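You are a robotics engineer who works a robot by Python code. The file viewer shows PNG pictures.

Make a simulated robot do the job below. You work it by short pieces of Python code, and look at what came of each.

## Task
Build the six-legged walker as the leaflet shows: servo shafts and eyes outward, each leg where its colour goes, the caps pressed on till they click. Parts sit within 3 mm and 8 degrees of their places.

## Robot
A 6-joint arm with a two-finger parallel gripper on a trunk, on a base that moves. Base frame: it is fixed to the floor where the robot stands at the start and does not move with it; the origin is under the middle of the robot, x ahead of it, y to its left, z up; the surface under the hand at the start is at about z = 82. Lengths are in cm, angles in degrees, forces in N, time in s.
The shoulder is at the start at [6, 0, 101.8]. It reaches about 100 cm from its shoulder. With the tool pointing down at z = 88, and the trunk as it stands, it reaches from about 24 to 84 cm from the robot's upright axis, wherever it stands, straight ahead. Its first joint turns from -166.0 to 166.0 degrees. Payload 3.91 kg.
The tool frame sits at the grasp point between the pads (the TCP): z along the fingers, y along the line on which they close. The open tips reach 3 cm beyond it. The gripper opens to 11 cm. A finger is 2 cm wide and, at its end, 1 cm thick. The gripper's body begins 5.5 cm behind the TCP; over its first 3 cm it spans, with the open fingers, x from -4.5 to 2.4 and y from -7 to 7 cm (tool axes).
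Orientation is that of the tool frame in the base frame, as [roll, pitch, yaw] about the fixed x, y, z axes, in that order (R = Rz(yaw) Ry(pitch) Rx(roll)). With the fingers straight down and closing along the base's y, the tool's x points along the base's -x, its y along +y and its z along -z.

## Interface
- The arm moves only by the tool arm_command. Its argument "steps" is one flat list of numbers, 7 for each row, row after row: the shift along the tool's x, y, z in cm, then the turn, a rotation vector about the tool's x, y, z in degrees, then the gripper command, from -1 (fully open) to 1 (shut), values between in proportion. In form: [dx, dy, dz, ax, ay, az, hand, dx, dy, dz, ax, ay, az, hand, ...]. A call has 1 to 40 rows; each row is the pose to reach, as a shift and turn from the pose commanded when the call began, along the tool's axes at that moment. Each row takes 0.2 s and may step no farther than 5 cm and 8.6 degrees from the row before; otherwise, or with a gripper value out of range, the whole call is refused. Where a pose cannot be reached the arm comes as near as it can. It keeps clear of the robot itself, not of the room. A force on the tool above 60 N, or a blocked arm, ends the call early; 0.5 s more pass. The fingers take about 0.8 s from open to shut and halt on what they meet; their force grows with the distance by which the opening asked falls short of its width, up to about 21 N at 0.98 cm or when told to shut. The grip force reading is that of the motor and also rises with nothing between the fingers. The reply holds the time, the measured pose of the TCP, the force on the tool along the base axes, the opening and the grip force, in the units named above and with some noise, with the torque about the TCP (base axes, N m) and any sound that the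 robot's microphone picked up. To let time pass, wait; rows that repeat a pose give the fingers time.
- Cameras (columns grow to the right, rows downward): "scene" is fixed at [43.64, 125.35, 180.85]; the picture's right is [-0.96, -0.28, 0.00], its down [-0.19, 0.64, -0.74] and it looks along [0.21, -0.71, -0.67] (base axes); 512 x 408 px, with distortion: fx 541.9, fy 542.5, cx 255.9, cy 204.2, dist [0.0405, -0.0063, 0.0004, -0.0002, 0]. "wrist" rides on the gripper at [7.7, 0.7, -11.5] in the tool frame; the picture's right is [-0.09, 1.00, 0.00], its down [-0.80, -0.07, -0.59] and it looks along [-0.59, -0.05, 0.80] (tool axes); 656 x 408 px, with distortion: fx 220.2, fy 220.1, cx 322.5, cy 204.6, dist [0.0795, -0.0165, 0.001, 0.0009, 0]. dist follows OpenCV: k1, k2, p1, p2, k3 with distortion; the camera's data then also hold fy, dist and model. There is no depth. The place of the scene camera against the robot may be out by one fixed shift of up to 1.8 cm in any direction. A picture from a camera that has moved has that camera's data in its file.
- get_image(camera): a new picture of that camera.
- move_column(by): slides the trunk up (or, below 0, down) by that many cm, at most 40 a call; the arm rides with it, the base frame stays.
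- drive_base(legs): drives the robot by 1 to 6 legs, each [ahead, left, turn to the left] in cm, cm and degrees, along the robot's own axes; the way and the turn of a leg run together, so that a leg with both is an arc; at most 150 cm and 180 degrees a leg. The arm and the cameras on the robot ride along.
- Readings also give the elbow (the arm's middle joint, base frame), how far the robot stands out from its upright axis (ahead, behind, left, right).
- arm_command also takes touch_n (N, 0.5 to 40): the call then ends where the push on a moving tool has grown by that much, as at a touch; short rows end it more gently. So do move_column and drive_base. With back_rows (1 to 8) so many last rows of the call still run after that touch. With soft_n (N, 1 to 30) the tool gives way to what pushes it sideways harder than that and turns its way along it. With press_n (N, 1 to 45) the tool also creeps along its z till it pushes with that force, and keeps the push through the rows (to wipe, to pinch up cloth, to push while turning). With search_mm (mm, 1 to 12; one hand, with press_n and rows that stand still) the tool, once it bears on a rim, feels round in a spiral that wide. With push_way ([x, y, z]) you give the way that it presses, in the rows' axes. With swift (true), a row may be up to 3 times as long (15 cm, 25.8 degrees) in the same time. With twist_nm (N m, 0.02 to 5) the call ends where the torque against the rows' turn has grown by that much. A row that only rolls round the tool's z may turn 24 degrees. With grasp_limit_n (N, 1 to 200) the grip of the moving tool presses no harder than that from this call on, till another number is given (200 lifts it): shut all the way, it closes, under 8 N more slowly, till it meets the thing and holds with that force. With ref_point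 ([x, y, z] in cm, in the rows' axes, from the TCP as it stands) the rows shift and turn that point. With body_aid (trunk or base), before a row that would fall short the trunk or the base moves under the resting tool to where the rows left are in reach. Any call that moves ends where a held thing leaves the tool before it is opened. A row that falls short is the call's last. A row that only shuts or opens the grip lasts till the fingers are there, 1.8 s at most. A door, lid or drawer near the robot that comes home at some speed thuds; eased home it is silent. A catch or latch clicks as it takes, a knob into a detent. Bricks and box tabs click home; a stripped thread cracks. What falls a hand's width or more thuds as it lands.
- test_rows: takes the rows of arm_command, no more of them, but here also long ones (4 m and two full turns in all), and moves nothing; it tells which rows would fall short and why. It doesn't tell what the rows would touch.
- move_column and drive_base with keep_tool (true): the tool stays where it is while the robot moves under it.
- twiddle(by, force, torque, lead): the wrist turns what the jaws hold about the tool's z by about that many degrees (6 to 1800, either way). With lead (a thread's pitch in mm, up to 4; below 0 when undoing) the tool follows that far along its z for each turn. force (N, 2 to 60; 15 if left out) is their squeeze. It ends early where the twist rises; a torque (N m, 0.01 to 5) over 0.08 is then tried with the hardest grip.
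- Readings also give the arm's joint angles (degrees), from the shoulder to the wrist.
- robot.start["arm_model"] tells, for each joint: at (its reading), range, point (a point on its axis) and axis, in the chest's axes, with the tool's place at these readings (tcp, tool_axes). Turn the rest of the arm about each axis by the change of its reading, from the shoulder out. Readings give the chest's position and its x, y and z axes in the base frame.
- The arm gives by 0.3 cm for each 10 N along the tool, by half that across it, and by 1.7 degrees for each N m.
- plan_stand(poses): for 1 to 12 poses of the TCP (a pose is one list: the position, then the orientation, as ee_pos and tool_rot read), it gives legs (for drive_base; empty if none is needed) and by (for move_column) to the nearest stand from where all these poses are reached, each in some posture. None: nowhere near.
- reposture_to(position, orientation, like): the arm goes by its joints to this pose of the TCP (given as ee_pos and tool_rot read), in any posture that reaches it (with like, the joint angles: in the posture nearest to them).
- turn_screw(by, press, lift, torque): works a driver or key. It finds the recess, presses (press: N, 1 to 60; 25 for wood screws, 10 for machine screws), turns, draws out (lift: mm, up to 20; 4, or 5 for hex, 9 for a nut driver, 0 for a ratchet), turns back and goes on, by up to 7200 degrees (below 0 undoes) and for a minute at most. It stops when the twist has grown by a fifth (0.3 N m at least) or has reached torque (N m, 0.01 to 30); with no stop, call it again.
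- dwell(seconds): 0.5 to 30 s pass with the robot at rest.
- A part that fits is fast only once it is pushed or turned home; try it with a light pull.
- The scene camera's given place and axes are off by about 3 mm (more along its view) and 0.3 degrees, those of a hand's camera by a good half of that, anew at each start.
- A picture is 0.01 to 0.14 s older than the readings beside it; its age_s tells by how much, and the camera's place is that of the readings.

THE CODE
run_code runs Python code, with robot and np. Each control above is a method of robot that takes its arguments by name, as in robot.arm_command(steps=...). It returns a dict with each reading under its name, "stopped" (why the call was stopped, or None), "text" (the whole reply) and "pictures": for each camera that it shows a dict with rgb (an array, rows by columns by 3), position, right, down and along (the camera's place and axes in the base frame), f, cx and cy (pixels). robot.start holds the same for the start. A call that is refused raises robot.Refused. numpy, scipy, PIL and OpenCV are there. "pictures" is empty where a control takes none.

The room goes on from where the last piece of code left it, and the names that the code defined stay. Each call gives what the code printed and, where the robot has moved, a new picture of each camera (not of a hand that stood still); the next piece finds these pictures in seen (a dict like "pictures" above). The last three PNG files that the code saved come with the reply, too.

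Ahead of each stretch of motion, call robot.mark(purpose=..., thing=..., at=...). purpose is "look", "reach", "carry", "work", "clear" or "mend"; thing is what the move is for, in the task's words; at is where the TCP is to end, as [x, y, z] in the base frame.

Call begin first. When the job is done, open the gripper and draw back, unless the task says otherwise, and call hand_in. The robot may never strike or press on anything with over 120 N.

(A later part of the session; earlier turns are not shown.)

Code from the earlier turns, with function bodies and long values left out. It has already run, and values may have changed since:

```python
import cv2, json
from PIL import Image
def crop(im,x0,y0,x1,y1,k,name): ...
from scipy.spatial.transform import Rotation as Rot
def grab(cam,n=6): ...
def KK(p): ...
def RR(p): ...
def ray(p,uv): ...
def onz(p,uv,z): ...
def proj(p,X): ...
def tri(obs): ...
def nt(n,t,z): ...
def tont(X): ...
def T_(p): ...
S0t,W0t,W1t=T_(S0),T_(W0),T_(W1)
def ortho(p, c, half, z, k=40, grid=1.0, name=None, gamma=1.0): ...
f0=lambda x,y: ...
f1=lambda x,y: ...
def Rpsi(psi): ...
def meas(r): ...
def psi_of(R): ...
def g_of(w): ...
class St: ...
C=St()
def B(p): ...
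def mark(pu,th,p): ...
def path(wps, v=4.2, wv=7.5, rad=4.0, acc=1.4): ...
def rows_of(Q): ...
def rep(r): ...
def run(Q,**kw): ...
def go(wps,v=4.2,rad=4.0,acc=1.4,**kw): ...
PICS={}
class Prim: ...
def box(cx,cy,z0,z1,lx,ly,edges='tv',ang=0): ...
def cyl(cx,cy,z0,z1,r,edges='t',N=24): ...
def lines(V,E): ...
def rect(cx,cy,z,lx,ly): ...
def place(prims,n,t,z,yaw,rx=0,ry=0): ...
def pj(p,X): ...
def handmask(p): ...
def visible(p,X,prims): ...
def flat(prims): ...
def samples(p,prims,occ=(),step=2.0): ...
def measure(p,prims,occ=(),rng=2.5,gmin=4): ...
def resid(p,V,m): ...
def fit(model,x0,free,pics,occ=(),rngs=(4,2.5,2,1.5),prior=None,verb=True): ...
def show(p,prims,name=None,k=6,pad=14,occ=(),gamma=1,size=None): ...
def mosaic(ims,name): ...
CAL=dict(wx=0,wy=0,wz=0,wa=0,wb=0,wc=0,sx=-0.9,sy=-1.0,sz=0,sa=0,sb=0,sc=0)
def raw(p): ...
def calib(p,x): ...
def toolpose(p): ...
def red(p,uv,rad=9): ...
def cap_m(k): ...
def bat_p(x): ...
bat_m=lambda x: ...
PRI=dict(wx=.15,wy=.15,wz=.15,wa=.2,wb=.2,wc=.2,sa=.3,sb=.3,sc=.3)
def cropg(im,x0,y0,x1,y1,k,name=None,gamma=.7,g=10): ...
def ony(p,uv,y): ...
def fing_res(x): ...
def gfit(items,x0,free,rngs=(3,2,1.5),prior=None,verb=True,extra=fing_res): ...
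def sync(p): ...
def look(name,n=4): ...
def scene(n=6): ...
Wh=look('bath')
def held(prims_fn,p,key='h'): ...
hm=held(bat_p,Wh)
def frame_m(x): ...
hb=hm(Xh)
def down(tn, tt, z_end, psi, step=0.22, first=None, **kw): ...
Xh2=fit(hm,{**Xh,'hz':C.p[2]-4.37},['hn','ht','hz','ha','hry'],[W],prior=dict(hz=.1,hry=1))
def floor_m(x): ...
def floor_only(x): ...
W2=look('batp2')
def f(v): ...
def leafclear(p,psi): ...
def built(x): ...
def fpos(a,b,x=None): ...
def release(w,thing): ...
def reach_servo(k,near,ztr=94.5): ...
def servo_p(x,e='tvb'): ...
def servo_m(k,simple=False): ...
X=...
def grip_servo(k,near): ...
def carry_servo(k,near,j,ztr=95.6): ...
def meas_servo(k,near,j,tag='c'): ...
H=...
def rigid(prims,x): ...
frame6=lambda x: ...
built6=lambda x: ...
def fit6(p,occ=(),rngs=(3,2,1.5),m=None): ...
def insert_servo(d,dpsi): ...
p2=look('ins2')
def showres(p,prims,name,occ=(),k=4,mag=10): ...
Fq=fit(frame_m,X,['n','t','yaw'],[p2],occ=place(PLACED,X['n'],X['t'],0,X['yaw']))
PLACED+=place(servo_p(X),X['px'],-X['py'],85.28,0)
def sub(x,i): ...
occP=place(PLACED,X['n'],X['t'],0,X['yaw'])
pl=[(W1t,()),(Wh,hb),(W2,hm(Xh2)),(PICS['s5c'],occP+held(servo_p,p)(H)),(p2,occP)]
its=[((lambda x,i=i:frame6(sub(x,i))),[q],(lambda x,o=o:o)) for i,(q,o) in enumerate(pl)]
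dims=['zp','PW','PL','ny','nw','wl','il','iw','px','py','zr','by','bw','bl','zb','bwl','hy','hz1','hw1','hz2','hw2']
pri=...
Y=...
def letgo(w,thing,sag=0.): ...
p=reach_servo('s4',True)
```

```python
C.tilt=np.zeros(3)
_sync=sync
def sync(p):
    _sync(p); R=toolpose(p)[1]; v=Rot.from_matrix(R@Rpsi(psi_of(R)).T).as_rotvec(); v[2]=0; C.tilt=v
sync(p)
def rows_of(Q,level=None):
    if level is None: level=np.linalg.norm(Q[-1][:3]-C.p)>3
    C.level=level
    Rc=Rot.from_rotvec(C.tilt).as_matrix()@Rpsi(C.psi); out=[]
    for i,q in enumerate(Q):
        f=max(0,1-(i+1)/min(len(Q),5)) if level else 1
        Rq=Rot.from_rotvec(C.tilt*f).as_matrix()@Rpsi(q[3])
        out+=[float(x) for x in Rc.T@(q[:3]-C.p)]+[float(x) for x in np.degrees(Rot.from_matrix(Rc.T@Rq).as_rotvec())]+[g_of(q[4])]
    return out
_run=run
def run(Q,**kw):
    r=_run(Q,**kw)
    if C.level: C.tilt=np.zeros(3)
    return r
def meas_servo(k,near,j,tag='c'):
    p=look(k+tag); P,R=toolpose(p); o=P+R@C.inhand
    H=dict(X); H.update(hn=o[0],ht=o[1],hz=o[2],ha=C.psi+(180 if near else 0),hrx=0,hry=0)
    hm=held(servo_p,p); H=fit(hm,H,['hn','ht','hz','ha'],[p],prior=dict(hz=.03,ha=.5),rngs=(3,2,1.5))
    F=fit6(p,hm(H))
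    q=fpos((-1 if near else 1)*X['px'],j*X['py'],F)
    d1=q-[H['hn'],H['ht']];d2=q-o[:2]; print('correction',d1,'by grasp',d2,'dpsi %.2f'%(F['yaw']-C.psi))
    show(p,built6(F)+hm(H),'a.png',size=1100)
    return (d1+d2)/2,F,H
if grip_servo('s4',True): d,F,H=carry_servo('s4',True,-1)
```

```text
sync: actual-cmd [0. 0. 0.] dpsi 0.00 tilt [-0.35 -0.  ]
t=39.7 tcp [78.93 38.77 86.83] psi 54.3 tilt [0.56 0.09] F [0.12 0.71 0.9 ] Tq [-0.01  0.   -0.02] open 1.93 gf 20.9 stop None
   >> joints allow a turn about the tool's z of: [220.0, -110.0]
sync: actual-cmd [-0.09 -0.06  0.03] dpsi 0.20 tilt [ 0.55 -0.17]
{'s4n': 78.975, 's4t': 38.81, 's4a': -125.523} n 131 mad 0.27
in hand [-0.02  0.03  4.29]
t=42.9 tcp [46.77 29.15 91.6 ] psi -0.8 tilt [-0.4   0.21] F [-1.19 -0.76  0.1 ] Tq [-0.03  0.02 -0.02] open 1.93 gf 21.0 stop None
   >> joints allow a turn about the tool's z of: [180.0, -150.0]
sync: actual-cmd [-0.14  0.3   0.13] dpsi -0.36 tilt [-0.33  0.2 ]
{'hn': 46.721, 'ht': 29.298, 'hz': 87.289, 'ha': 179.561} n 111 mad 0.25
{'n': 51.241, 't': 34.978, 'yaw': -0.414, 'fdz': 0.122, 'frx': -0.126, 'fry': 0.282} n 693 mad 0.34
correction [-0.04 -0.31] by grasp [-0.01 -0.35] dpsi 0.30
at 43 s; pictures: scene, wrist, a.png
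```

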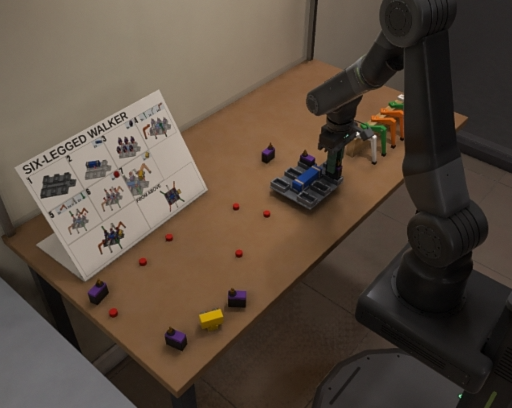

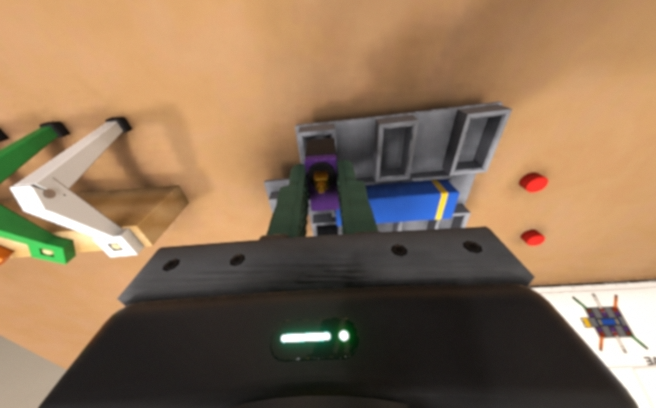

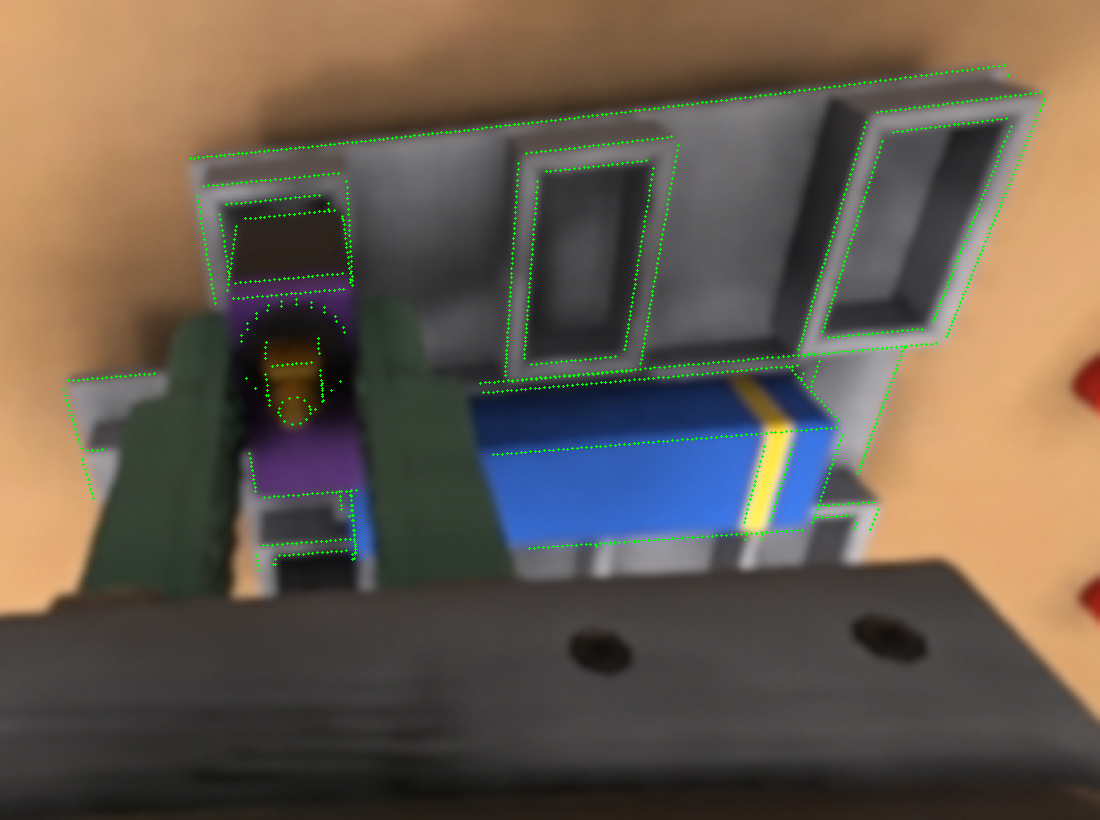

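```python
def frame_m(x):
    z0=x['zp']-x['pt'];z=x['zp'];a=x['PW']/2;b=x['PL']/2;c=x['nw']/2;y0=x['ny']-2
    P=[box(0,0,z0,z,x['PW'],x['PL'],''),box(0,(y0-b)/2,z0,z,x['nw'],-y0-b+.1,'')]
    for zz in(z0,z):
        O=[[-a,b,zz],[a,b,zz],[a,-b,zz],[c,-b,zz],[c,y0,zz],[-c,y0,zz],[-c,-b,zz],[-a,-b,zz]]; P.append(lines(O,[(i,(i+1)%8) for i in range(8)]))
    wl=x['wl'];lx,ly=x['il'],x['iw']
    def tray(cx,cy,lx,ly,z,wl):
        return [box(cx+s*(lx+wl)/2,cy,x['zp'],z,wl,ly+2*wl,'') for s in(-1,1)]+[box(cx,cy+s*(ly+wl)/2,x['zp'],z,lx+2*wl,wl,'') for s in(-1,1)]+[rect(cx,cy,z,lx,ly),rect(cx,cy,z,lx+2*wl,ly+2*wl)]
    for sx in(-1,1):
        for j in(-1,0,1): P+=tray(sx*x['px'],j*x['py'],lx,ly,x['zr'],wl)
    P+=tray(0,x['by'],x['bw'],x['bl'],x['zb'],x['bwl'])[:4]
    P+=[box(0,x['hy'],x['zp'],x['hz1'],x['hw1'],x['hw1'],'t'),box(0,x['hy'],x['hz1'],x['hz2'],x['hw2'],x['hw2'],'t')]
    return place(P,x['n'],x['t'],0,x['yaw'],0,0)
X.update(zp=85.25,pt=.4,by=0,bw=2.95,bl=10.15,bwl=.3,PW=13.8,PL=15.5)
occP=place(PLACED,X['n'],X['t'],0,X['yaw']); pc=PICS['s4c']
pl=pl+[(pc,occP+held(servo_p,pc)(H))]
Y=dict(X)
for i in range(len(pl)):
    for k in('n','t','yaw','fdz','frx','fry'): Y[k+'_%d'%i]=X[k]
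Y['n_5']=51.3
its=[((lambda x,i=i:frame6(sub(x,i))),[q],(lambda x,o=o:o)) for i,(q,o) in enumerate(pl)]
dims=['zp','pt','PW','PL','ny','nw','wl','il','iw','px','py','zr','hy','hz1','hw1','hz2','hw2']; pri['pt']=.2
Y=gfit(its,Y,dims+[k+'_%d'%i for i in range(len(pl)) for k in('n','t','yaw','fdz','frx','fry')],rngs=(2.5,2,1.5),prior=pri)
X.update({k:Y[k] for k in dims})
def sync(p):
    _sync(p); R=toolpose(p)[1]; v=Rot.from_matrix(R@Rpsi(psi_of(R)).T).as_rotvec(); v[2]=0; C.tilt=.5*v
d,F,H=meas_servo('s4',True,-1)
```

```text
{'zp': 85.0, 'pt': 0.04, 'PW': 14.04, 'PL': 15.64, 'ny': -9.63, 'nw': 4.35, 'wl': 0.38, 'il': 4.08, 'iw': 2.09, 'px': 4.51, 'py': 6.02, 'zr': 86.6, 'hy': -10.06, 'hz1': 86.47, 'hw1': 2.21, 'hz2': 87.47, 'hw2': 0.91, 'n_0': 51.44, 't_0': 35.1, 'yaw_0': -0.43, 'fdz_0': 0.0, 'frx_0': -0.01, 'fry_0': -0.02, 'n_1': 51.43, 't_1': 35.06, 'yaw_1': -0.5, 'fdz_1': -0.02, 'frx_1': -0.02, 'fry_1': 0.01, 'n_2': 51.42, 't_2': 35.06, 'yaw_2': -0.36, 'fdz_2': -0.03, 'frx_2': -0.0, 'fry_2': 0.02, 'n_3': 51.35, 't_3': 34.96, 'yaw_3': -0.37, 'fdz_3': -0.02, 'frx_3': 0.06, 'fry_3': 0.0, 'n_4': 51.42, 't_4': 35.01, 'yaw_4': -0.39, 'fdz_4': 0.02, 'frx_4': 0.08, 'fry_4': -0.04, 'n_5': 51.27, 't_5': 35.02, 'yaw_5': -0.34, 'fdz_5': 0.05, 'frx_5': 0.02, 'fry_5': 0.01} n 5991 mad 0.21
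sync: actual-cmd [0. 0. 0.] dpsi 0.00 tilt [-0.33  0.2 ]
{'hn': 46.722, 'ht': 29.298, 'hz': 87.281, 'ha': 179.573} n 112 mad 0.22
{'n': 51.258, 't': 35.006, 'yaw': -0.329, 'fdz': 0.074, 'frx': 0.044, 'fry': 0.068} n 760 mad 0.23
correction [-0.01 -0.28] by grasp [ 0.02 -0.33] dpsi 0.38
at 43 s; pictures: a.png
```

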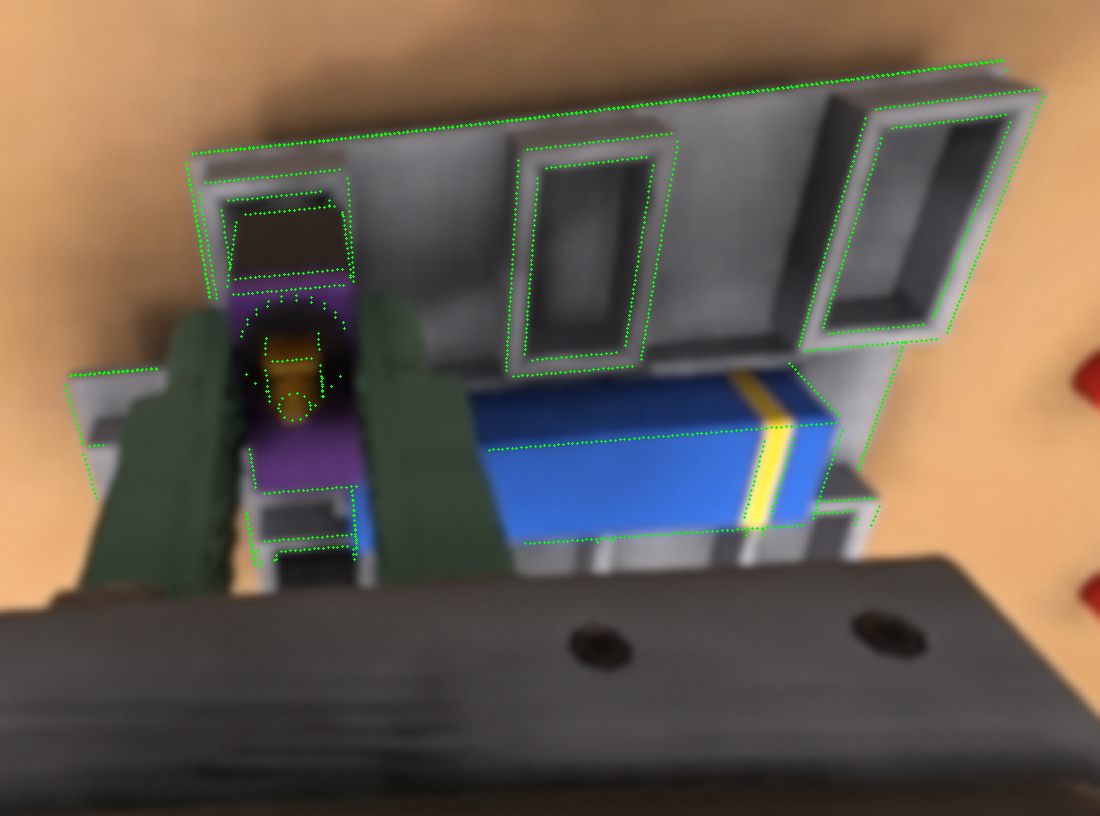

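```python
def insert_servo(d,dpsi,tn_=9):
    tn,tt=C.p[0]+d[0],C.p[1]+d[1]; zs=85.3+C.inhand[2]; mark('carry','servo',(tn,tt,zs))
    z0=C.p[2]; zs_=[z0-.1,z0-.25]+list(np.arange(z0-.5,zs-.7,-.25))
    r=run([[tn,tt,z,C.psi+dpsi,0] for z in zs_],touch_n=tn_); p=look('ins'); zb=C.p[2]-C.inhand[2]; print('servo bottom at %.2f'%zb); return zb<85.5 and r['opening']>1.6
def placed_servo(near,j): PLACED.extend(place(servo_p(X),(-1 if near else 1)*X['px'],j*X['py'],85.28,180 if near else 0))
if insert_servo(d,.3):
    placed_servo(True,-1); letgo(4.2,'servo'); p=reach_servo('s6',True)
```

```text
t=45.8 tcp [46.82 28.92 89.7 ] psi -0.3 tilt [-0.3  0.4] F [-1.39  3.54  2.  ] Tq [0.09 0.01 0.04] open 1.93 gf 21.2 stop stopped in row 11: the force on the tool changed by as much as was asked; the commanded pose now lies on the row's line, as far along as the tool got
   >> joints allow a turn about the tool's z of: [180.0, -150.0]
   >> stopped in row 11: the force on the tool changed by as much as was asked; the commanded pose now lies on the row's line, as far along as the tool got
sync: actual-cmd [-0.05  0.27 -0.13] dpsi 0.32 tilt [-0.38  0.33]
servo bottom at 85.27
t=46.9 tcp [46.8  28.82 89.69] psi -0.2 tilt [-0.3  0.5] F [ 1.15 -0.35  0.1 ] Tq [ 0.02 -0.01 -0.02] open 4.23 gf 0.1 stop None
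   >> mean force: [0.05, 0.77, 0.95]
   >> joints allow a turn about the tool's z of: [180.0, -150.0]
t=50.7 tcp [68.69 30.71 90.69] psi 92.9 tilt [-0.29 -0.21] F [ 0.27  0.12 -1.  ] Tq [ 0.05  0.02 -0.02] open 4.23 gf 0.1 stop None
   >> joints allow a turn about the tool's z of: [270.0, -70.0]
sync: actual-cmd [ 0.15 -0.5  -0.03] dpsi -0.25 tilt [-0.13 -0.25]
{'s6n': 68.634, 's6t': 30.734, 's6a': -87.156} n 150 mad 0.17
moved vs estimate [0.06, -0.29, -0.34]
at 51 s; pictures: scene, wrist, a.png
```

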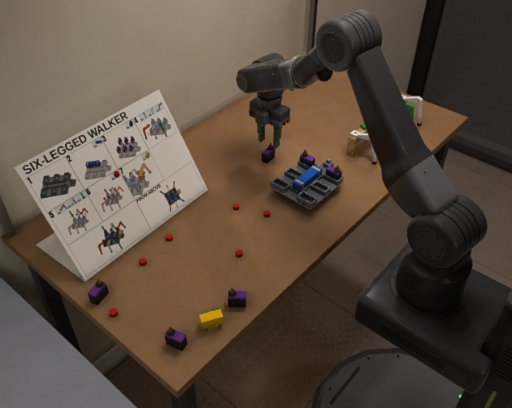

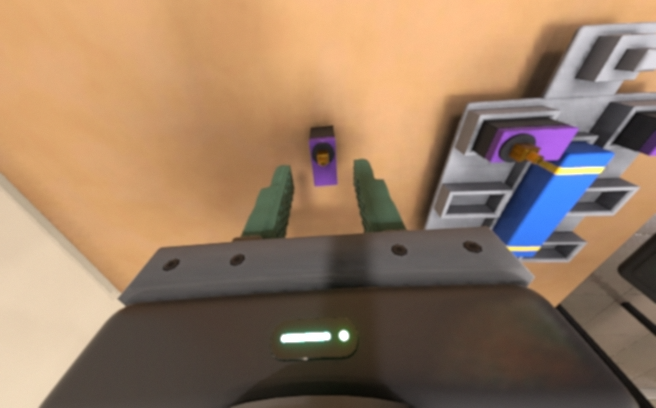

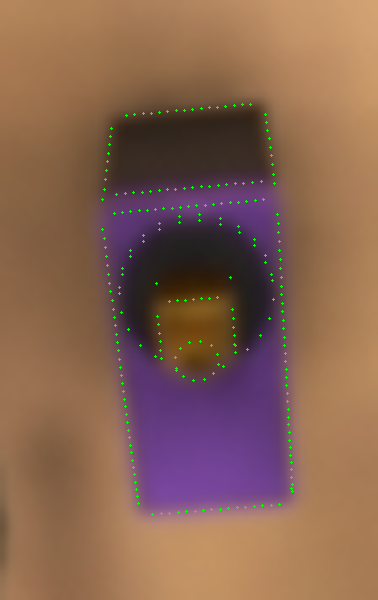

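```python
occP=place(PLACED,X['n'],X['t'],0,X['yaw']); p6=PICS['s6h']
X.update(pt=.4,zp=85.25)
def frame_m(x):
    z=x['zp'];z0=z-x['pt']
    P=[box(0,0,z0,z,x['PW'],x['PL'],''),box(0,x['ny'],z0,z,x['nw'],4,'')]
    wl=x['wl'];lx,ly=x['il'],x['iw']
    def tray(cx,cy,lx,ly,z,wl):
        return [box(cx+s*(lx+wl)/2,cy,x['zp'],z,wl,ly+2*wl,'') for s in(-1,1)]+[box(cx,cy+s*(ly+wl)/2,x['zp'],z,lx+2*wl,wl,'') for s in(-1,1)]+[rect(cx,cy,z,lx,ly),rect(cx,cy,z,lx+2*wl,ly+2*wl)]
    for sx in(-1,1):
        for j in(-1,0,1): P+=tray(sx*x['px'],j*x['py'],lx,ly,x['zr'],wl)
    P+=tray(0,x['by'],x['bw'],x['bl'],x['zb'],x['bwl'])[:4]
    P+=[box(0,x['hy'],x['zp'],x['hz1'],x['hw1'],x['hw1'],'t'),box(0,x['hy'],x['hz1'],x['hz2'],x['hw2'],x['hw2'],'t')]
    return place(P,x['n'],x['t'],0,x['yaw'],0,0)
its=[(frame_m,[q],(lambda x,o=o:o)) for q,o in pl+[(p6,occP),(S0t,()),(W0t,())]]+[(servo_m('s6'),[Wh,W2,PICS['s5h'],p6,S0t])]
X=gfit(its,X,list(CAL)+['n','t','yaw','zr','hz1','hz2','zt','s6n','s6t','s6a','fw','fb','fz'],rngs=(3,2,1.5),prior=PRI)
for q,o in pl+[(p6,occP)]: fit(frame_m,X,['n','t','yaw'],[q],occ=o,rngs=(2,1.5))
for q in PICS.values(): calib(q,X)
X=fit(servo_m('s6'),X,['s6n','s6t','s6a'],[p6])
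show(p6,built(X),'b.png',size=1000);
```

```text
{'wx': -0.05, 'wy': 0.02, 'wz': -0.28, 'wa': -0.07, 'wb': 0.15, 'wc': -0.01, 'sx': -0.56, 'sy': -1.29, 'sz': 0.49, 'sa': 0.11, 'sb': -0.17, 'sc': 0.2, 'n': 51.44, 't': 35.0, 'yaw': -0.58, 'zr': 86.8, 'hz1': 86.74, 'hz2': 87.8, 'zt': 82.74, 's6n': 68.6, 's6t': 30.88, 's6a': -86.87, 'fw': 0.94, 'fb': 0.07, 'fz': 2.09} n 6385 mad 0.35
{'n': 51.479, 't': 35.049, 'yaw': -0.621} n 533 mad 0.25
{'n': 51.431, 't': 34.997, 'yaw': -0.661} n 760 mad 0.19
{'n': 51.429, 't': 34.99, 'yaw': -0.524} n 762 mad 0.19
{'n': 51.425, 't': 34.968, 'yaw': -0.551} n 847 mad 0.25
{'n': 51.506, 't': 35.03, 'yaw': -0.563} n 913 mad 0.35
{'n': 51.378, 't': 35.015, 'yaw': -0.555} n 448 mad 0.29
{'n': 51.403, 't': 34.974, 'yaw': -0.472} n 643 mad 0.33
{'s6n': 68.631, 's6t': 30.823, 's6a': -87.314} n 152 mad 0.20
at 51 s; pictures: b.png
```

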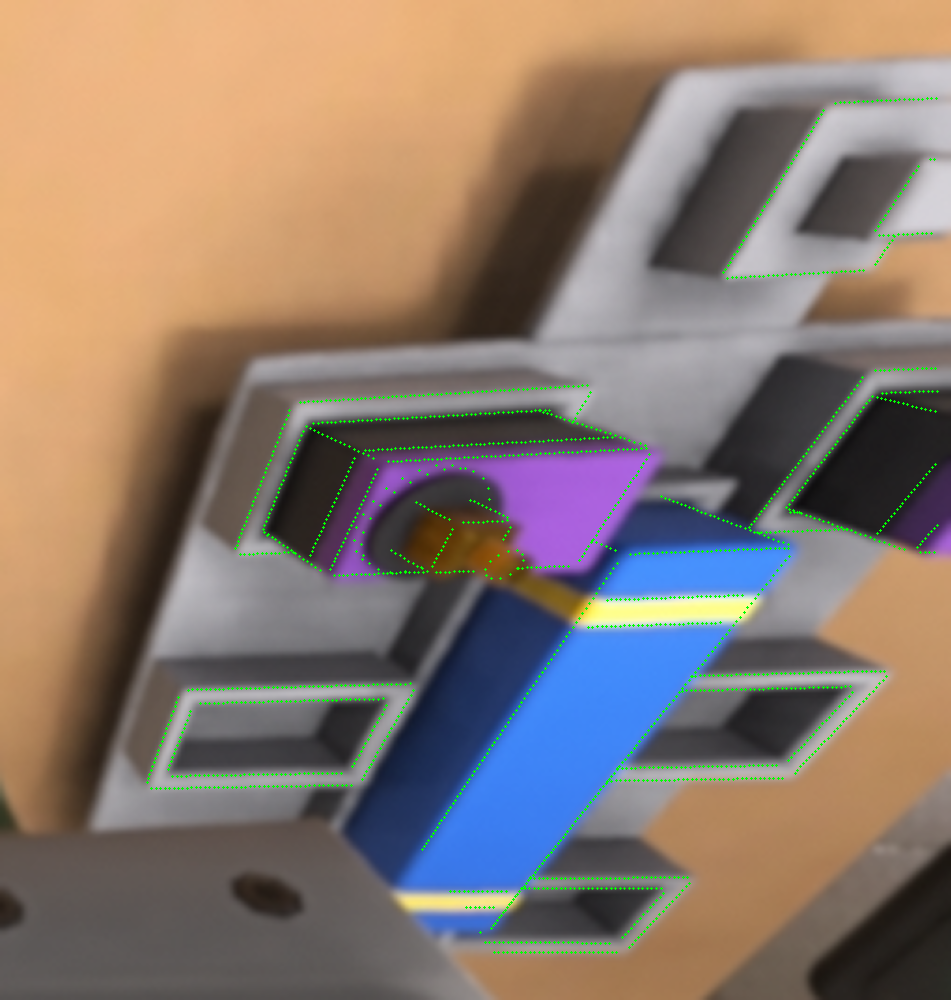

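```python
X.update(wz=-.05,zr=86.58,hz1=86.5,hz2=87.55,zt=82.55,fz=2.35,sz=X['sz']-.23)
X=gfit(its,X,[k for k in CAL if k!='wz']+['n','t','yaw','zr','hz1','hz2','zt','s6n','s6t','s6a','fw','fb','fz'],rngs=(2,1.5),prior=PRI)
for q in PICS.values(): calib(q,X)
for k in ['s2','s3']: X=fit(servo_m(k,True),X,[k+'n',k+'t',k+'a'],[S0t],rngs=(3,2,1.5))
X=fit(servo_m('s6'),X,['s6n','s6t','s6a'],[p6])
if grip_servo('s6',True): d,F,H=carry_servo('s6',True,0)
```

```text
{'wx': -0.06, 'wy': 0.02, 'wa': -0.09, 'wb': 0.15, 'wc': -0.01, 'sx': -0.48, 'sy': -1.24, 'sz': 0.53, 'sa': 0.2, 'sb': -0.2, 'sc': 0.26, 'n': 51.44, 't': 34.99, 'yaw': -0.58, 'zr': 86.57, 'hz1': 86.51, 'hz2': 87.57, 'zt': 82.51, 's6n': 68.6, 's6t': 30.87, 's6a': -86.87, 'fw': 0.94, 'fb': 0.07, 'fz': 2.32} n 6343 mad 0.35
{'s2n': 42.123, 's2t': 92.389, 's2a': 16.739} n 51 mad 0.22
{'s3n': 39.567, 's3t': 76.278, 's3a': 39.319} n 48 mad 0.14
{'s6n': 68.632, 's6t': 30.824, 's6a': -87.312} n 150 mad 0.19
t=52.8 tcp [68.61 30.91 86.88] psi 92.8 tilt [-0.11  0.19] F [-0.12  0.27  0.7 ] Tq [-0.04 -0.01  0.02] open 1.94 gf 20.5 stop None
   >> joints allow a turn about the tool's z of: [270.0, -70.0]
sync: actual-cmd [ 0.01  0.   -0.2 ] dpsi 0.24 tilt [-0.03  0.14]
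{'s6n': 68.6, 's6t': 30.754, 's6a': -85.978} n 205 mad 0.25
in hand [0.08 0.04 4.14]
t=56.9 tcp [46.93 35.09 91.54] psi -0.7 tilt [-0.2  0.1] F [-0.08  0.18 -0.7 ] Tq [-0.01  0.02 -0.01] open 1.94 gf 20.8 stop None
   >> joints allow a turn about the tool's z of: [170.0, -160.0]
sync: actual-cmd [-0.08  0.08  0.23] dpsi -0.05 tilt [-0.2   0.04]
{'hn': 46.815, 'ht': 35.082, 'hz': 87.389, 'ha': 179.161} n 124 mad 0.24
{'n': 51.501, 't': 34.933, 'yaw': -0.622, 'fdz': 0.016, 'frx': -0.065, 'fry': -0.032} n 376 mad 0.18
correction [ 0.17 -0.1 ] by grasp [ 0.17 -0.14] dpsi 0.01
at 57 s; pictures: scene, wrist, a.png
```

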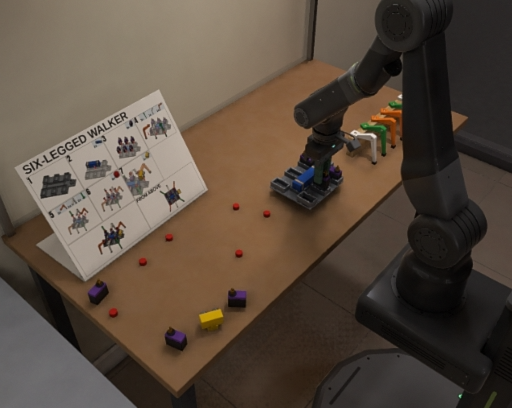

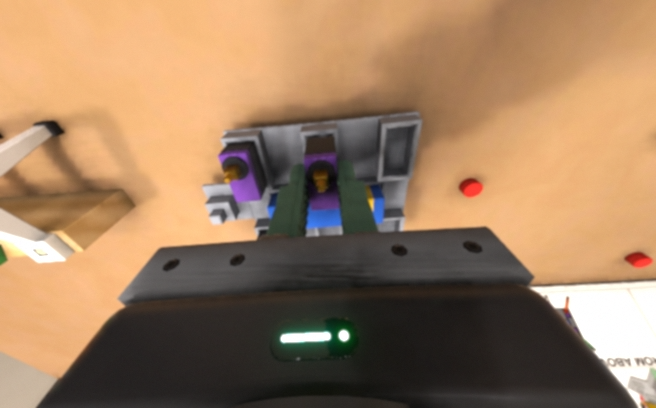

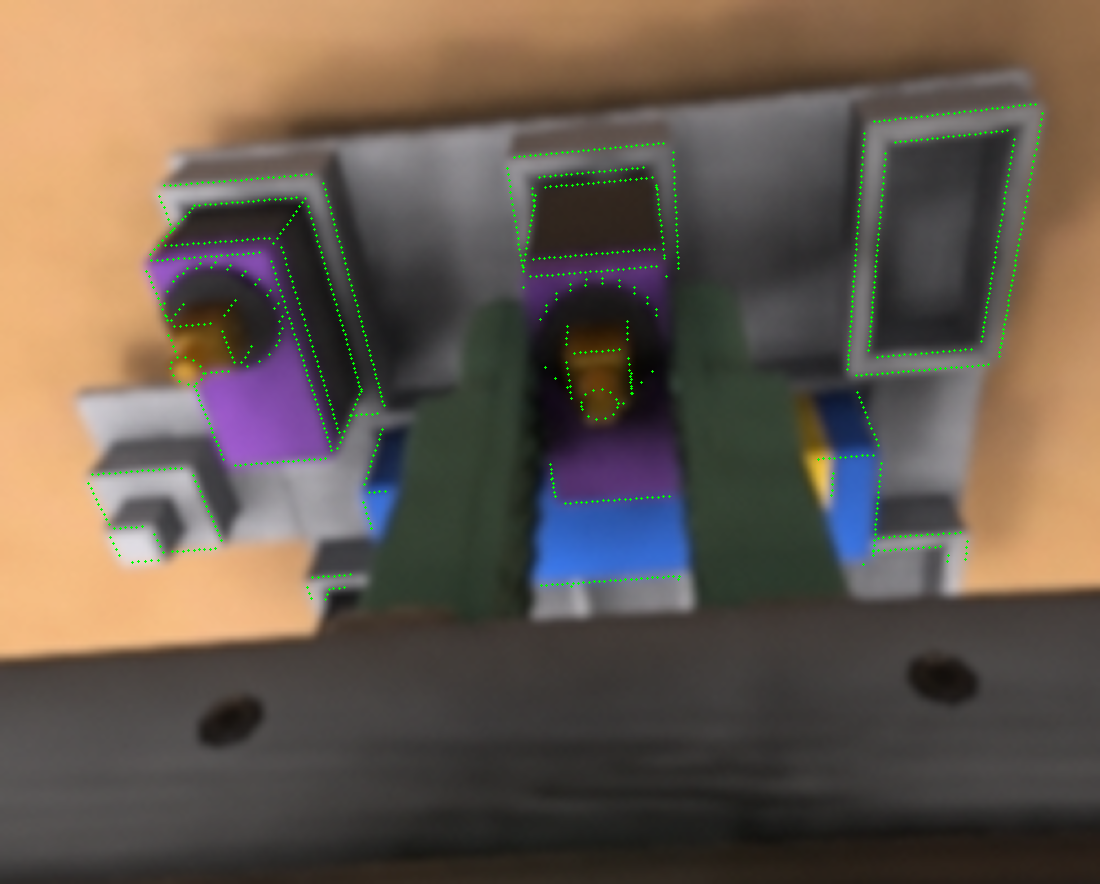

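```python
if insert_servo(d*.9,0):
    placed_servo(True,0); letgo(4.2,'servo'); p=reach_servo('s3',False)
```

```text
t=59.7 tcp [47.14 35.04 89.58] psi -0.6 tilt [-0.2  0.1] F [-2.03  0.83  2.5 ] Tq [-0.03  0.05  0.03] open 1.94 gf 21.1 stop stopped in row 12: the force on the tool changed by as much as was asked; the commanded pose now lies on the row's line, as far along as the tool got
   >> joints allow a turn about the tool's z of: [170.0, -160.0]
   >> stopped in row 12: the force on the tool changed by as much as was asked; the commanded pose now lies on the row's line, as far along as the tool got
sync: actual-cmd [-0.07 -0.05 -0.17] dpsi 0.09 tilt [-0.25 -0.06]
servo bottom at 85.27
t=60.5 tcp [47.18 35.05 89.44] psi -0.6 tilt [-0.3  0.1] F [ 0.08 -0.18 -0.5 ] Tq [0.01 0.   0.04] open 4.26 gf 0.1 stop None
   >> mean force: [-1.23, 0.22, 0.75]
   >> joints allow a turn about the tool's z of: [170.0, -160.0]
t=64.5 tcp [39.85 76.43 90.84] psi 38.9 tilt [0.02 0.14] F [-0.36  0.06  0.4 ] Tq [-0.02  0.01 -0.02] open 4.26 gf 0.0 stop None
   >> joints allow a turn about the tool's z of: [150.0, -180.0]
sync: actual-cmd [0.2  0.19 0.09] dpsi -0.10 tilt [ 0.22 -0.01]
{'s3n': 39.629, 's3t': 76.752, 's3a': 38.27} n 153 mad 0.30
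moved vs estimate [0.06, 0.47, -1.05]
at 65 s; pictures: scene, wrist, a.png
```

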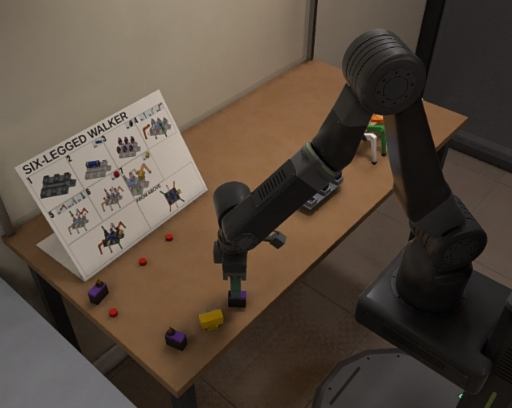

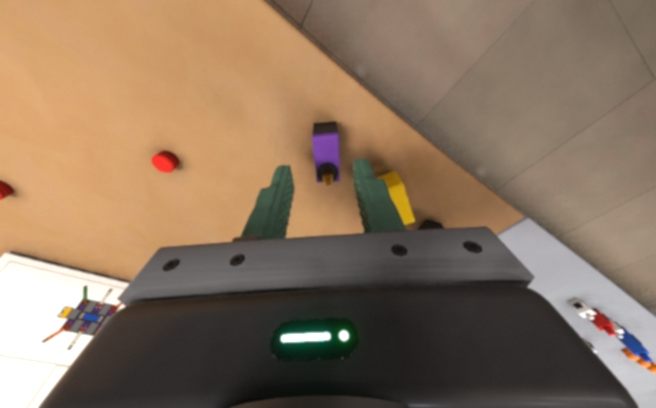

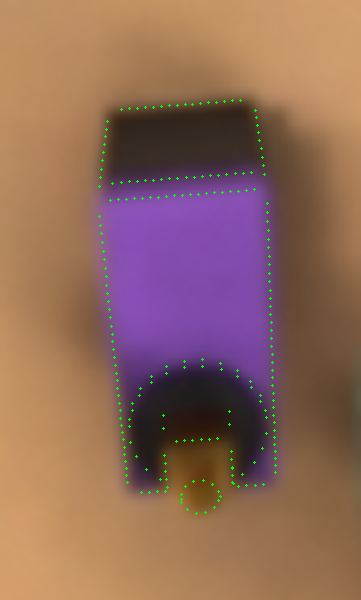

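```python
X.update(sx=-.78,sy=-.95,sz=.0,sa=-.05,sb=-.14,sc=.04); calib(S0t,X)
X=fit(servo_m('s2',True),X,['s2n','s2t','s2a'],[S0t],rngs=(3,2,1.5))
if grip_servo('s3',False): d,F,H=carry_servo('s3',False,0)
```

```text
{'s2n': 42.196, 's2t': 92.56, 's2a': 15.98} n 51 mad 0.16
t=66.7 tcp [39.66 76.65 86.9 ] psi 38.1 tilt [-0.08 -0.06] F [-1.17 -0.09  1.7 ] Tq [ 0.04 -0.01  0.  ] open 1.96 gf 20.9 stop None
   >> joints allow a turn about the tool's z of: [150.0, -180.0]
sync: actual-cmd [ 0.05 -0.13 -0.12] dpsi 0.00 tilt [ 0.02 -0.26]
{'s3n': 39.683, 's3t': 76.635, 's3a': 38.395} n 130 mad 0.29
in hand [-0.01  0.02  4.23]
t=71.2 tcp [55.69 34.95 91.4 ] psi -0.7 tilt [-0.4  0.3] F [-0.38 -0.61 -1.2 ] Tq [-0.01  0.   -0.01] open 1.96 gf 21.0 stop None
   >> joints allow a turn about the tool's z of: [170.0, -160.0]
sync: actual-cmd [-0.21  0.05 -0.12] dpsi 0.01 tilt [-0.3   0.17]
{'hn': 55.666, 'ht': 35.007, 'hz': 87.114, 'ha': -0.859} n 130 mad 0.30
{'n': 51.402, 't': 35.015, 'yaw': -0.595, 'fdz': -0.06, 'frx': -0.048, 'fry': -0.011} n 702 mad 0.22
correction [ 0.25 -0.04] by grasp [ 0.2  -0.05] dpsi -0.02
at 71 s; pictures: scene, wrist, a.png
```

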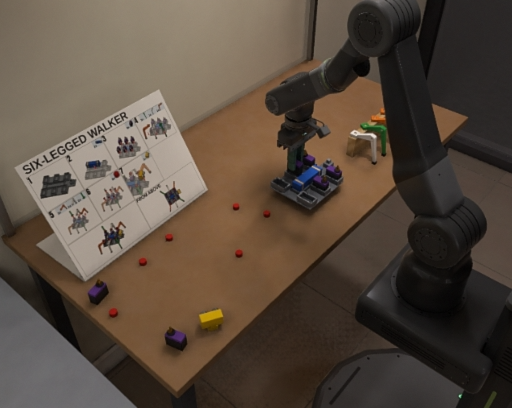

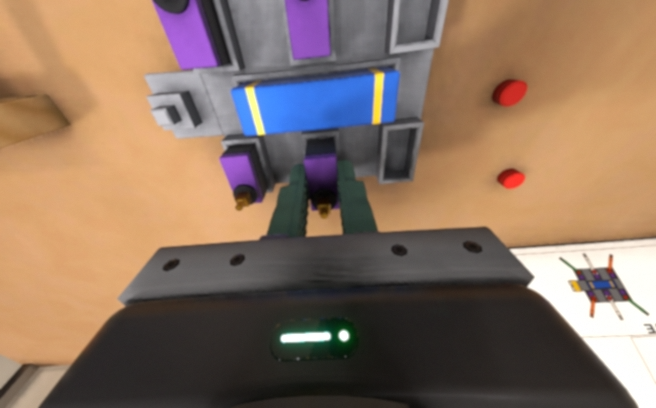

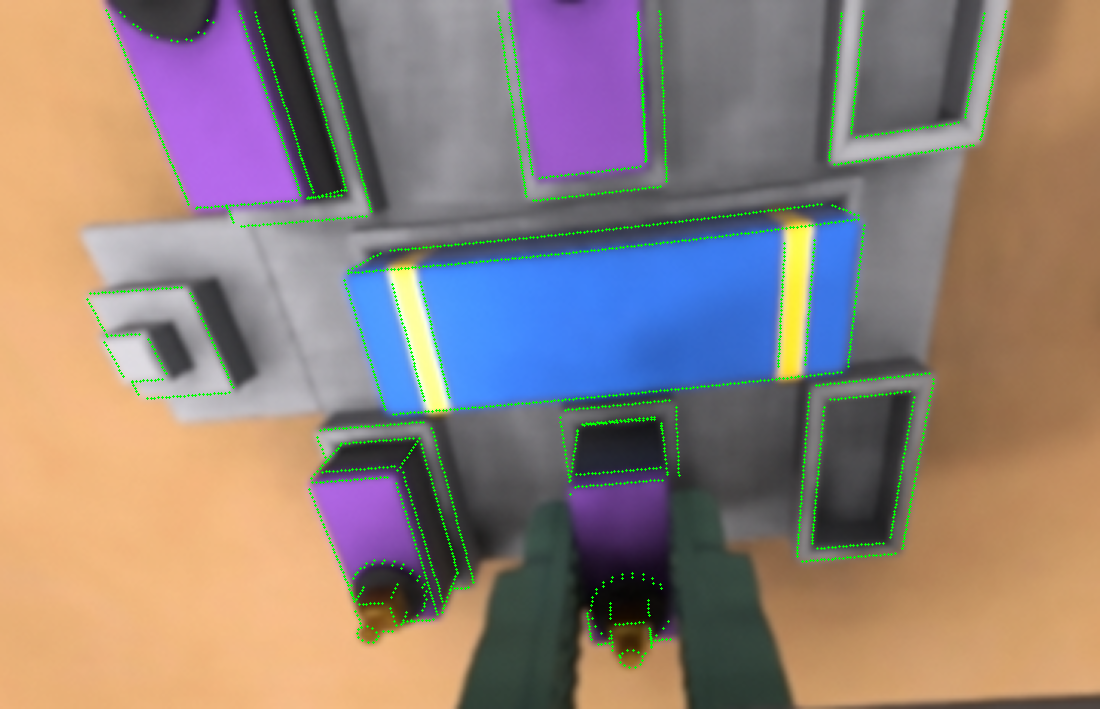

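```python
if insert_servo(d*.9,0):
    placed_servo(False,0); letgo(4.2,'servo'); p=reach_servo('s2',False)
```

```text
t=73.7 tcp [56.   34.94 89.64] psi -0.5 tilt [-0.3  0.4] F [-0.88  1.69 -0.4 ] Tq [0.1  0.02 0.05] open 1.96 gf 21.3 stop stopped in row 10: the force on the tool changed by as much as was asked; the commanded pose now lies on the row's line, as far along as the tool got
   >> joints allow a turn about the tool's z of: [170.0, -160.0]
   >> stopped in row 10: the force on the tool changed by as much as was asked; the commanded pose now lies on the row's line, as far along as the tool got
sync: actual-cmd [-0.   -0.07 -0.08] dpsi 0.09 tilt [-0.31  0.28]
servo bottom at 85.34
t=74.5 tcp [56.02 34.81 89.48] psi -0.5 tilt [-0.1  0.1] F [-0.36 -0.17 -0.7 ] Tq [0. 0. 0.] open 4.25 gf 0.0 stop None
   >> mean force: [-0.36, 1.23, 0.06]
   >> joints allow a turn about the tool's z of: [170.0, -160.0]
t=79.4 tcp [42.46 92.6  90.62] psi 15.6 tilt [ 0.25 -0.14] F [-0.16 -0.84  0.7 ] Tq [ 0.01 -0.03  0.  ] open 4.25 gf 0.0 stop None
   >> joints allow a turn about the tool's z of: [120.0, -210.0]
sync: actual-cmd [0.2  0.16 0.01] dpsi -0.21 tilt [ 0.14 -0.25]
{'s2n': 42.25, 's2t': 92.81, 's2a': 15.111} n 155 mad 0.27
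moved vs estimate [0.05, 0.25, -0.87]
at 79 s; pictures: scene, wrist, a.png
```

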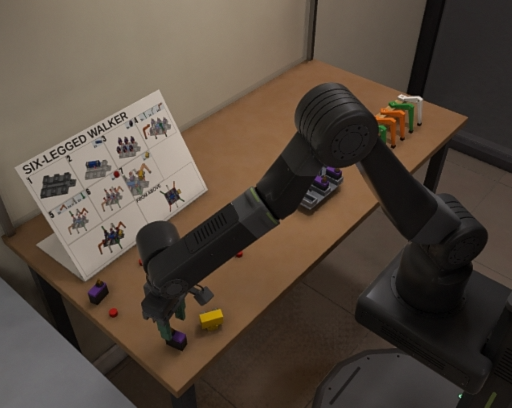

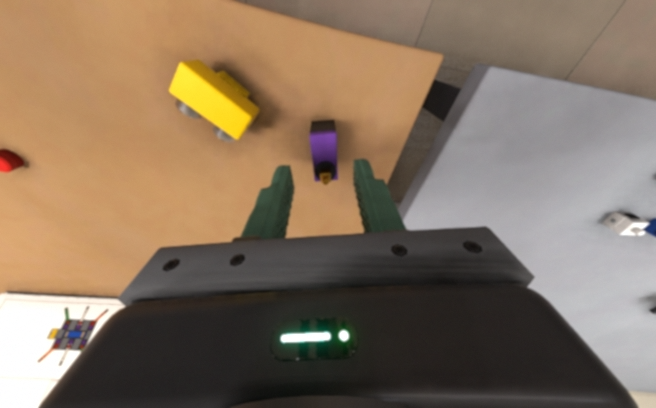

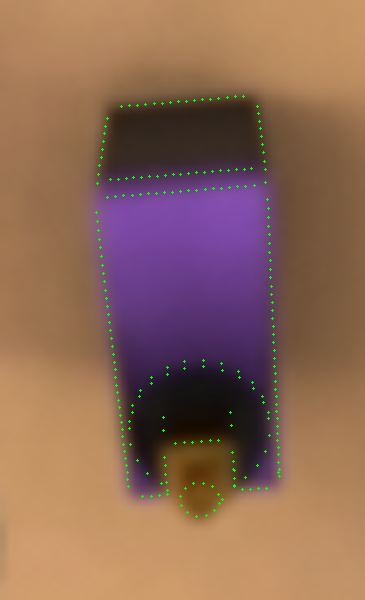

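```python
if grip_servo('s2',False): d,F,H=carry_servo('s2',False,1)
```

```text
t=81.5 tcp [42.54 92.77 86.95] psi 15.1 tilt [0.04 0.22] F [-0.81 -0.15  0.7 ] Tq [-0.    0.01 -0.01] open 1.96 gf 21.4 stop None
   >> joints allow a turn about the tool's z of: [120.0, -210.0]
sync: actual-cmd [ 0.1  -0.19 -0.09] dpsi 0.12 tilt [-0.03  0.03]
{'s2n': 42.25, 's2t': 92.602, 's2a': 15.423} n 126 mad 0.24
in hand [0.1  0.01 4.25]
t=86.2 tcp [55.88 41.02 91.32] psi -0.5 tilt [0.3 0.1] F [-0.9 -1.4 -1.1] Tq [ 0.01 -0.    0.02] open 1.96 gf 21.0 stop None
   >> joints allow a turn about the tool's z of: [170.0, -170.0]
sync: actual-cmd [-0.32  0.14 -0.16] dpsi 0.14 tilt [0.23 0.05]
{'hn': 55.614, 'ht': 41.126, 'hz': 87.104, 'ha': 0.383} n 132 mad 0.27
{'n': 51.381, 't': 34.984, 'yaw': -0.581, 'fdz': -0.033, 'frx': -0.08, 'fry': -0.023} n 676 mad 0.23
correction [ 0.34 -0.17] by grasp [ 0.24 -0.16] dpsi -0.15
at 86 s; pictures: scene, wrist, a.png
```

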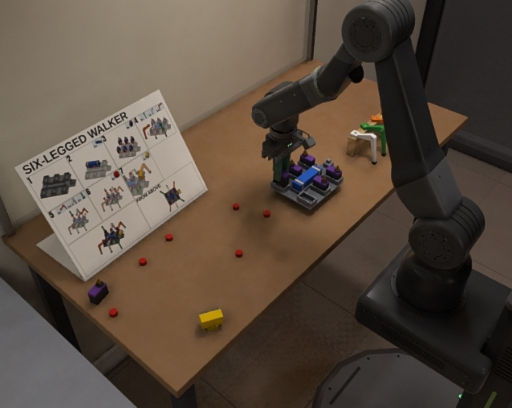

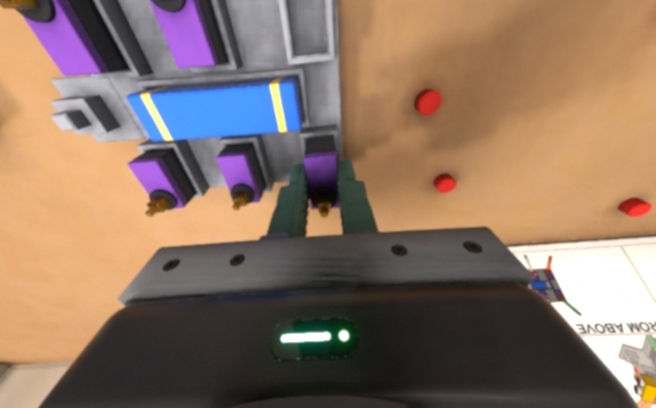

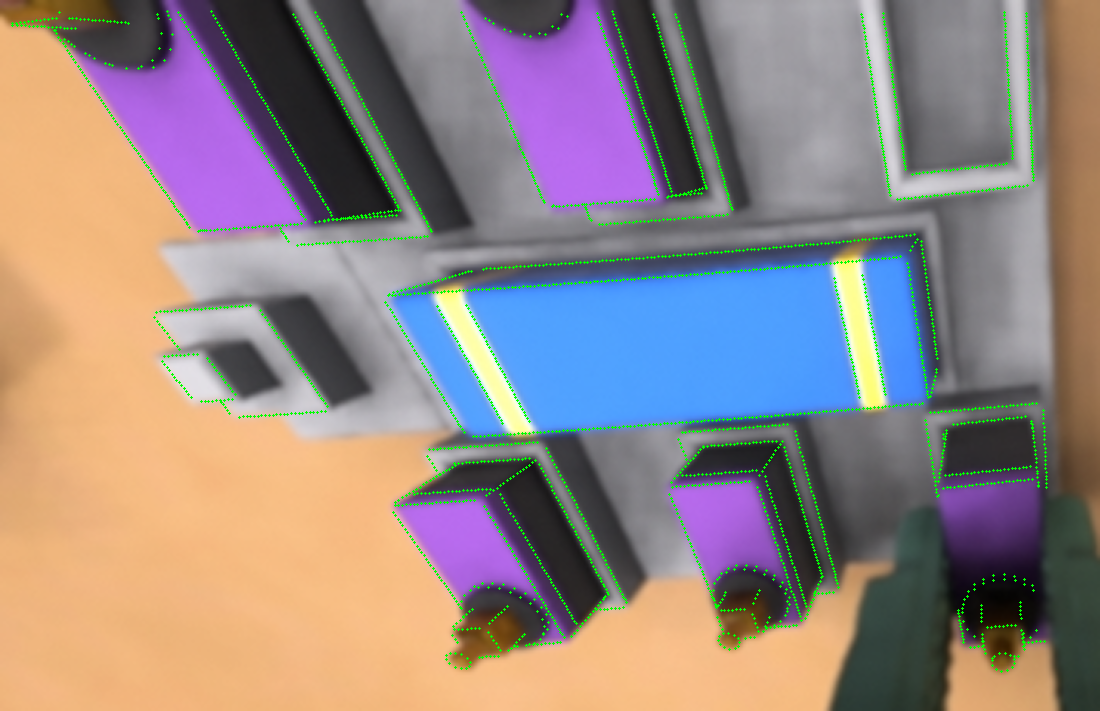

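```python
if insert_servo(d*.92,-.1):
    placed_servo(False,1); letgo(4.2,'servo')
    ps=X['s1a']+180; Q=path([(C.p[0],C.p[1],94.5,C.psi,4.2),(X['s1n'],X['s1t'],94.5,ps,4.2),(X['s1n'],X['s1t'],90.6,ps,4.2)],rad=2.5)
    print('leaflet clearance',min(leafclear(q[:3],q[3]).min() for q in Q), robot.test_rows(steps=rows_of(Q))['text'])
    p=reach_servo('s1',True)
```

```text
t=87.9 tcp [56.14 40.88 90.8 ] psi -0.9 tilt [-0.1  0.2] F [-2.9   1.54 -0.1 ] Tq [0.04 0.14 0.05] open 1.96 gf 21.2 stop stopped in row 6: the force on the tool changed by as much as was asked; the commanded pose now lies on the row's line, as far along as the tool got
   >> joints allow a turn about the tool's z of: [170.0, -170.0]
   >> stopped in row 6: the force on the tool changed by as much as was asked; the commanded pose now lies on the row's line, as far along as the tool got
sync: actual-cmd [ 0.02 -0.01 -0.06] dpsi -0.24 tilt [-0.31  0.18]
servo bottom at 86.49
at 88 s; pictures: scene, wrist
```

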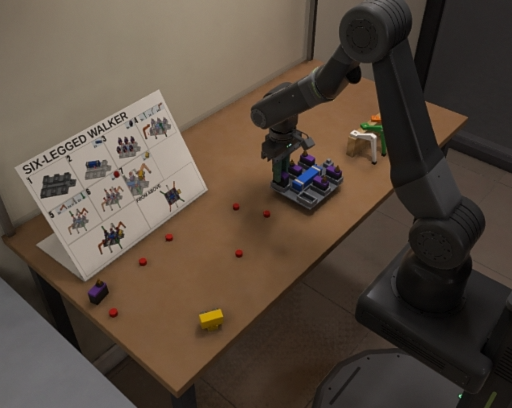

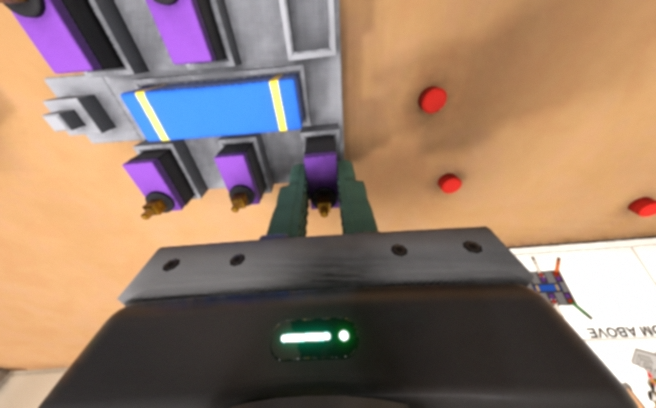

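```python
d,F,H=meas_servo('s2',False,1,'r')
p=PICS['s2r']; cropg(p['rgb'],280,110,365,225,10,'b.png');
```

```text
sync: actual-cmd [0. 0. 0.] dpsi 0.00 tilt [-0.31  0.18]
{'hn': 55.94, 'ht': 40.921, 'hz': 86.696, 'ha': -0.699} n 128 mad 0.43
{'n': 51.493, 't': 34.907, 'yaw': -0.516, 'fdz': -0.004, 'frx': -0.091, 'fry': 0.231} n 687 mad 0.26
correction [ 0.12 -0.04] by grasp [ 0.03 -0.01] dpsi 0.26
at 88 s; pictures: a.png, b.png
```

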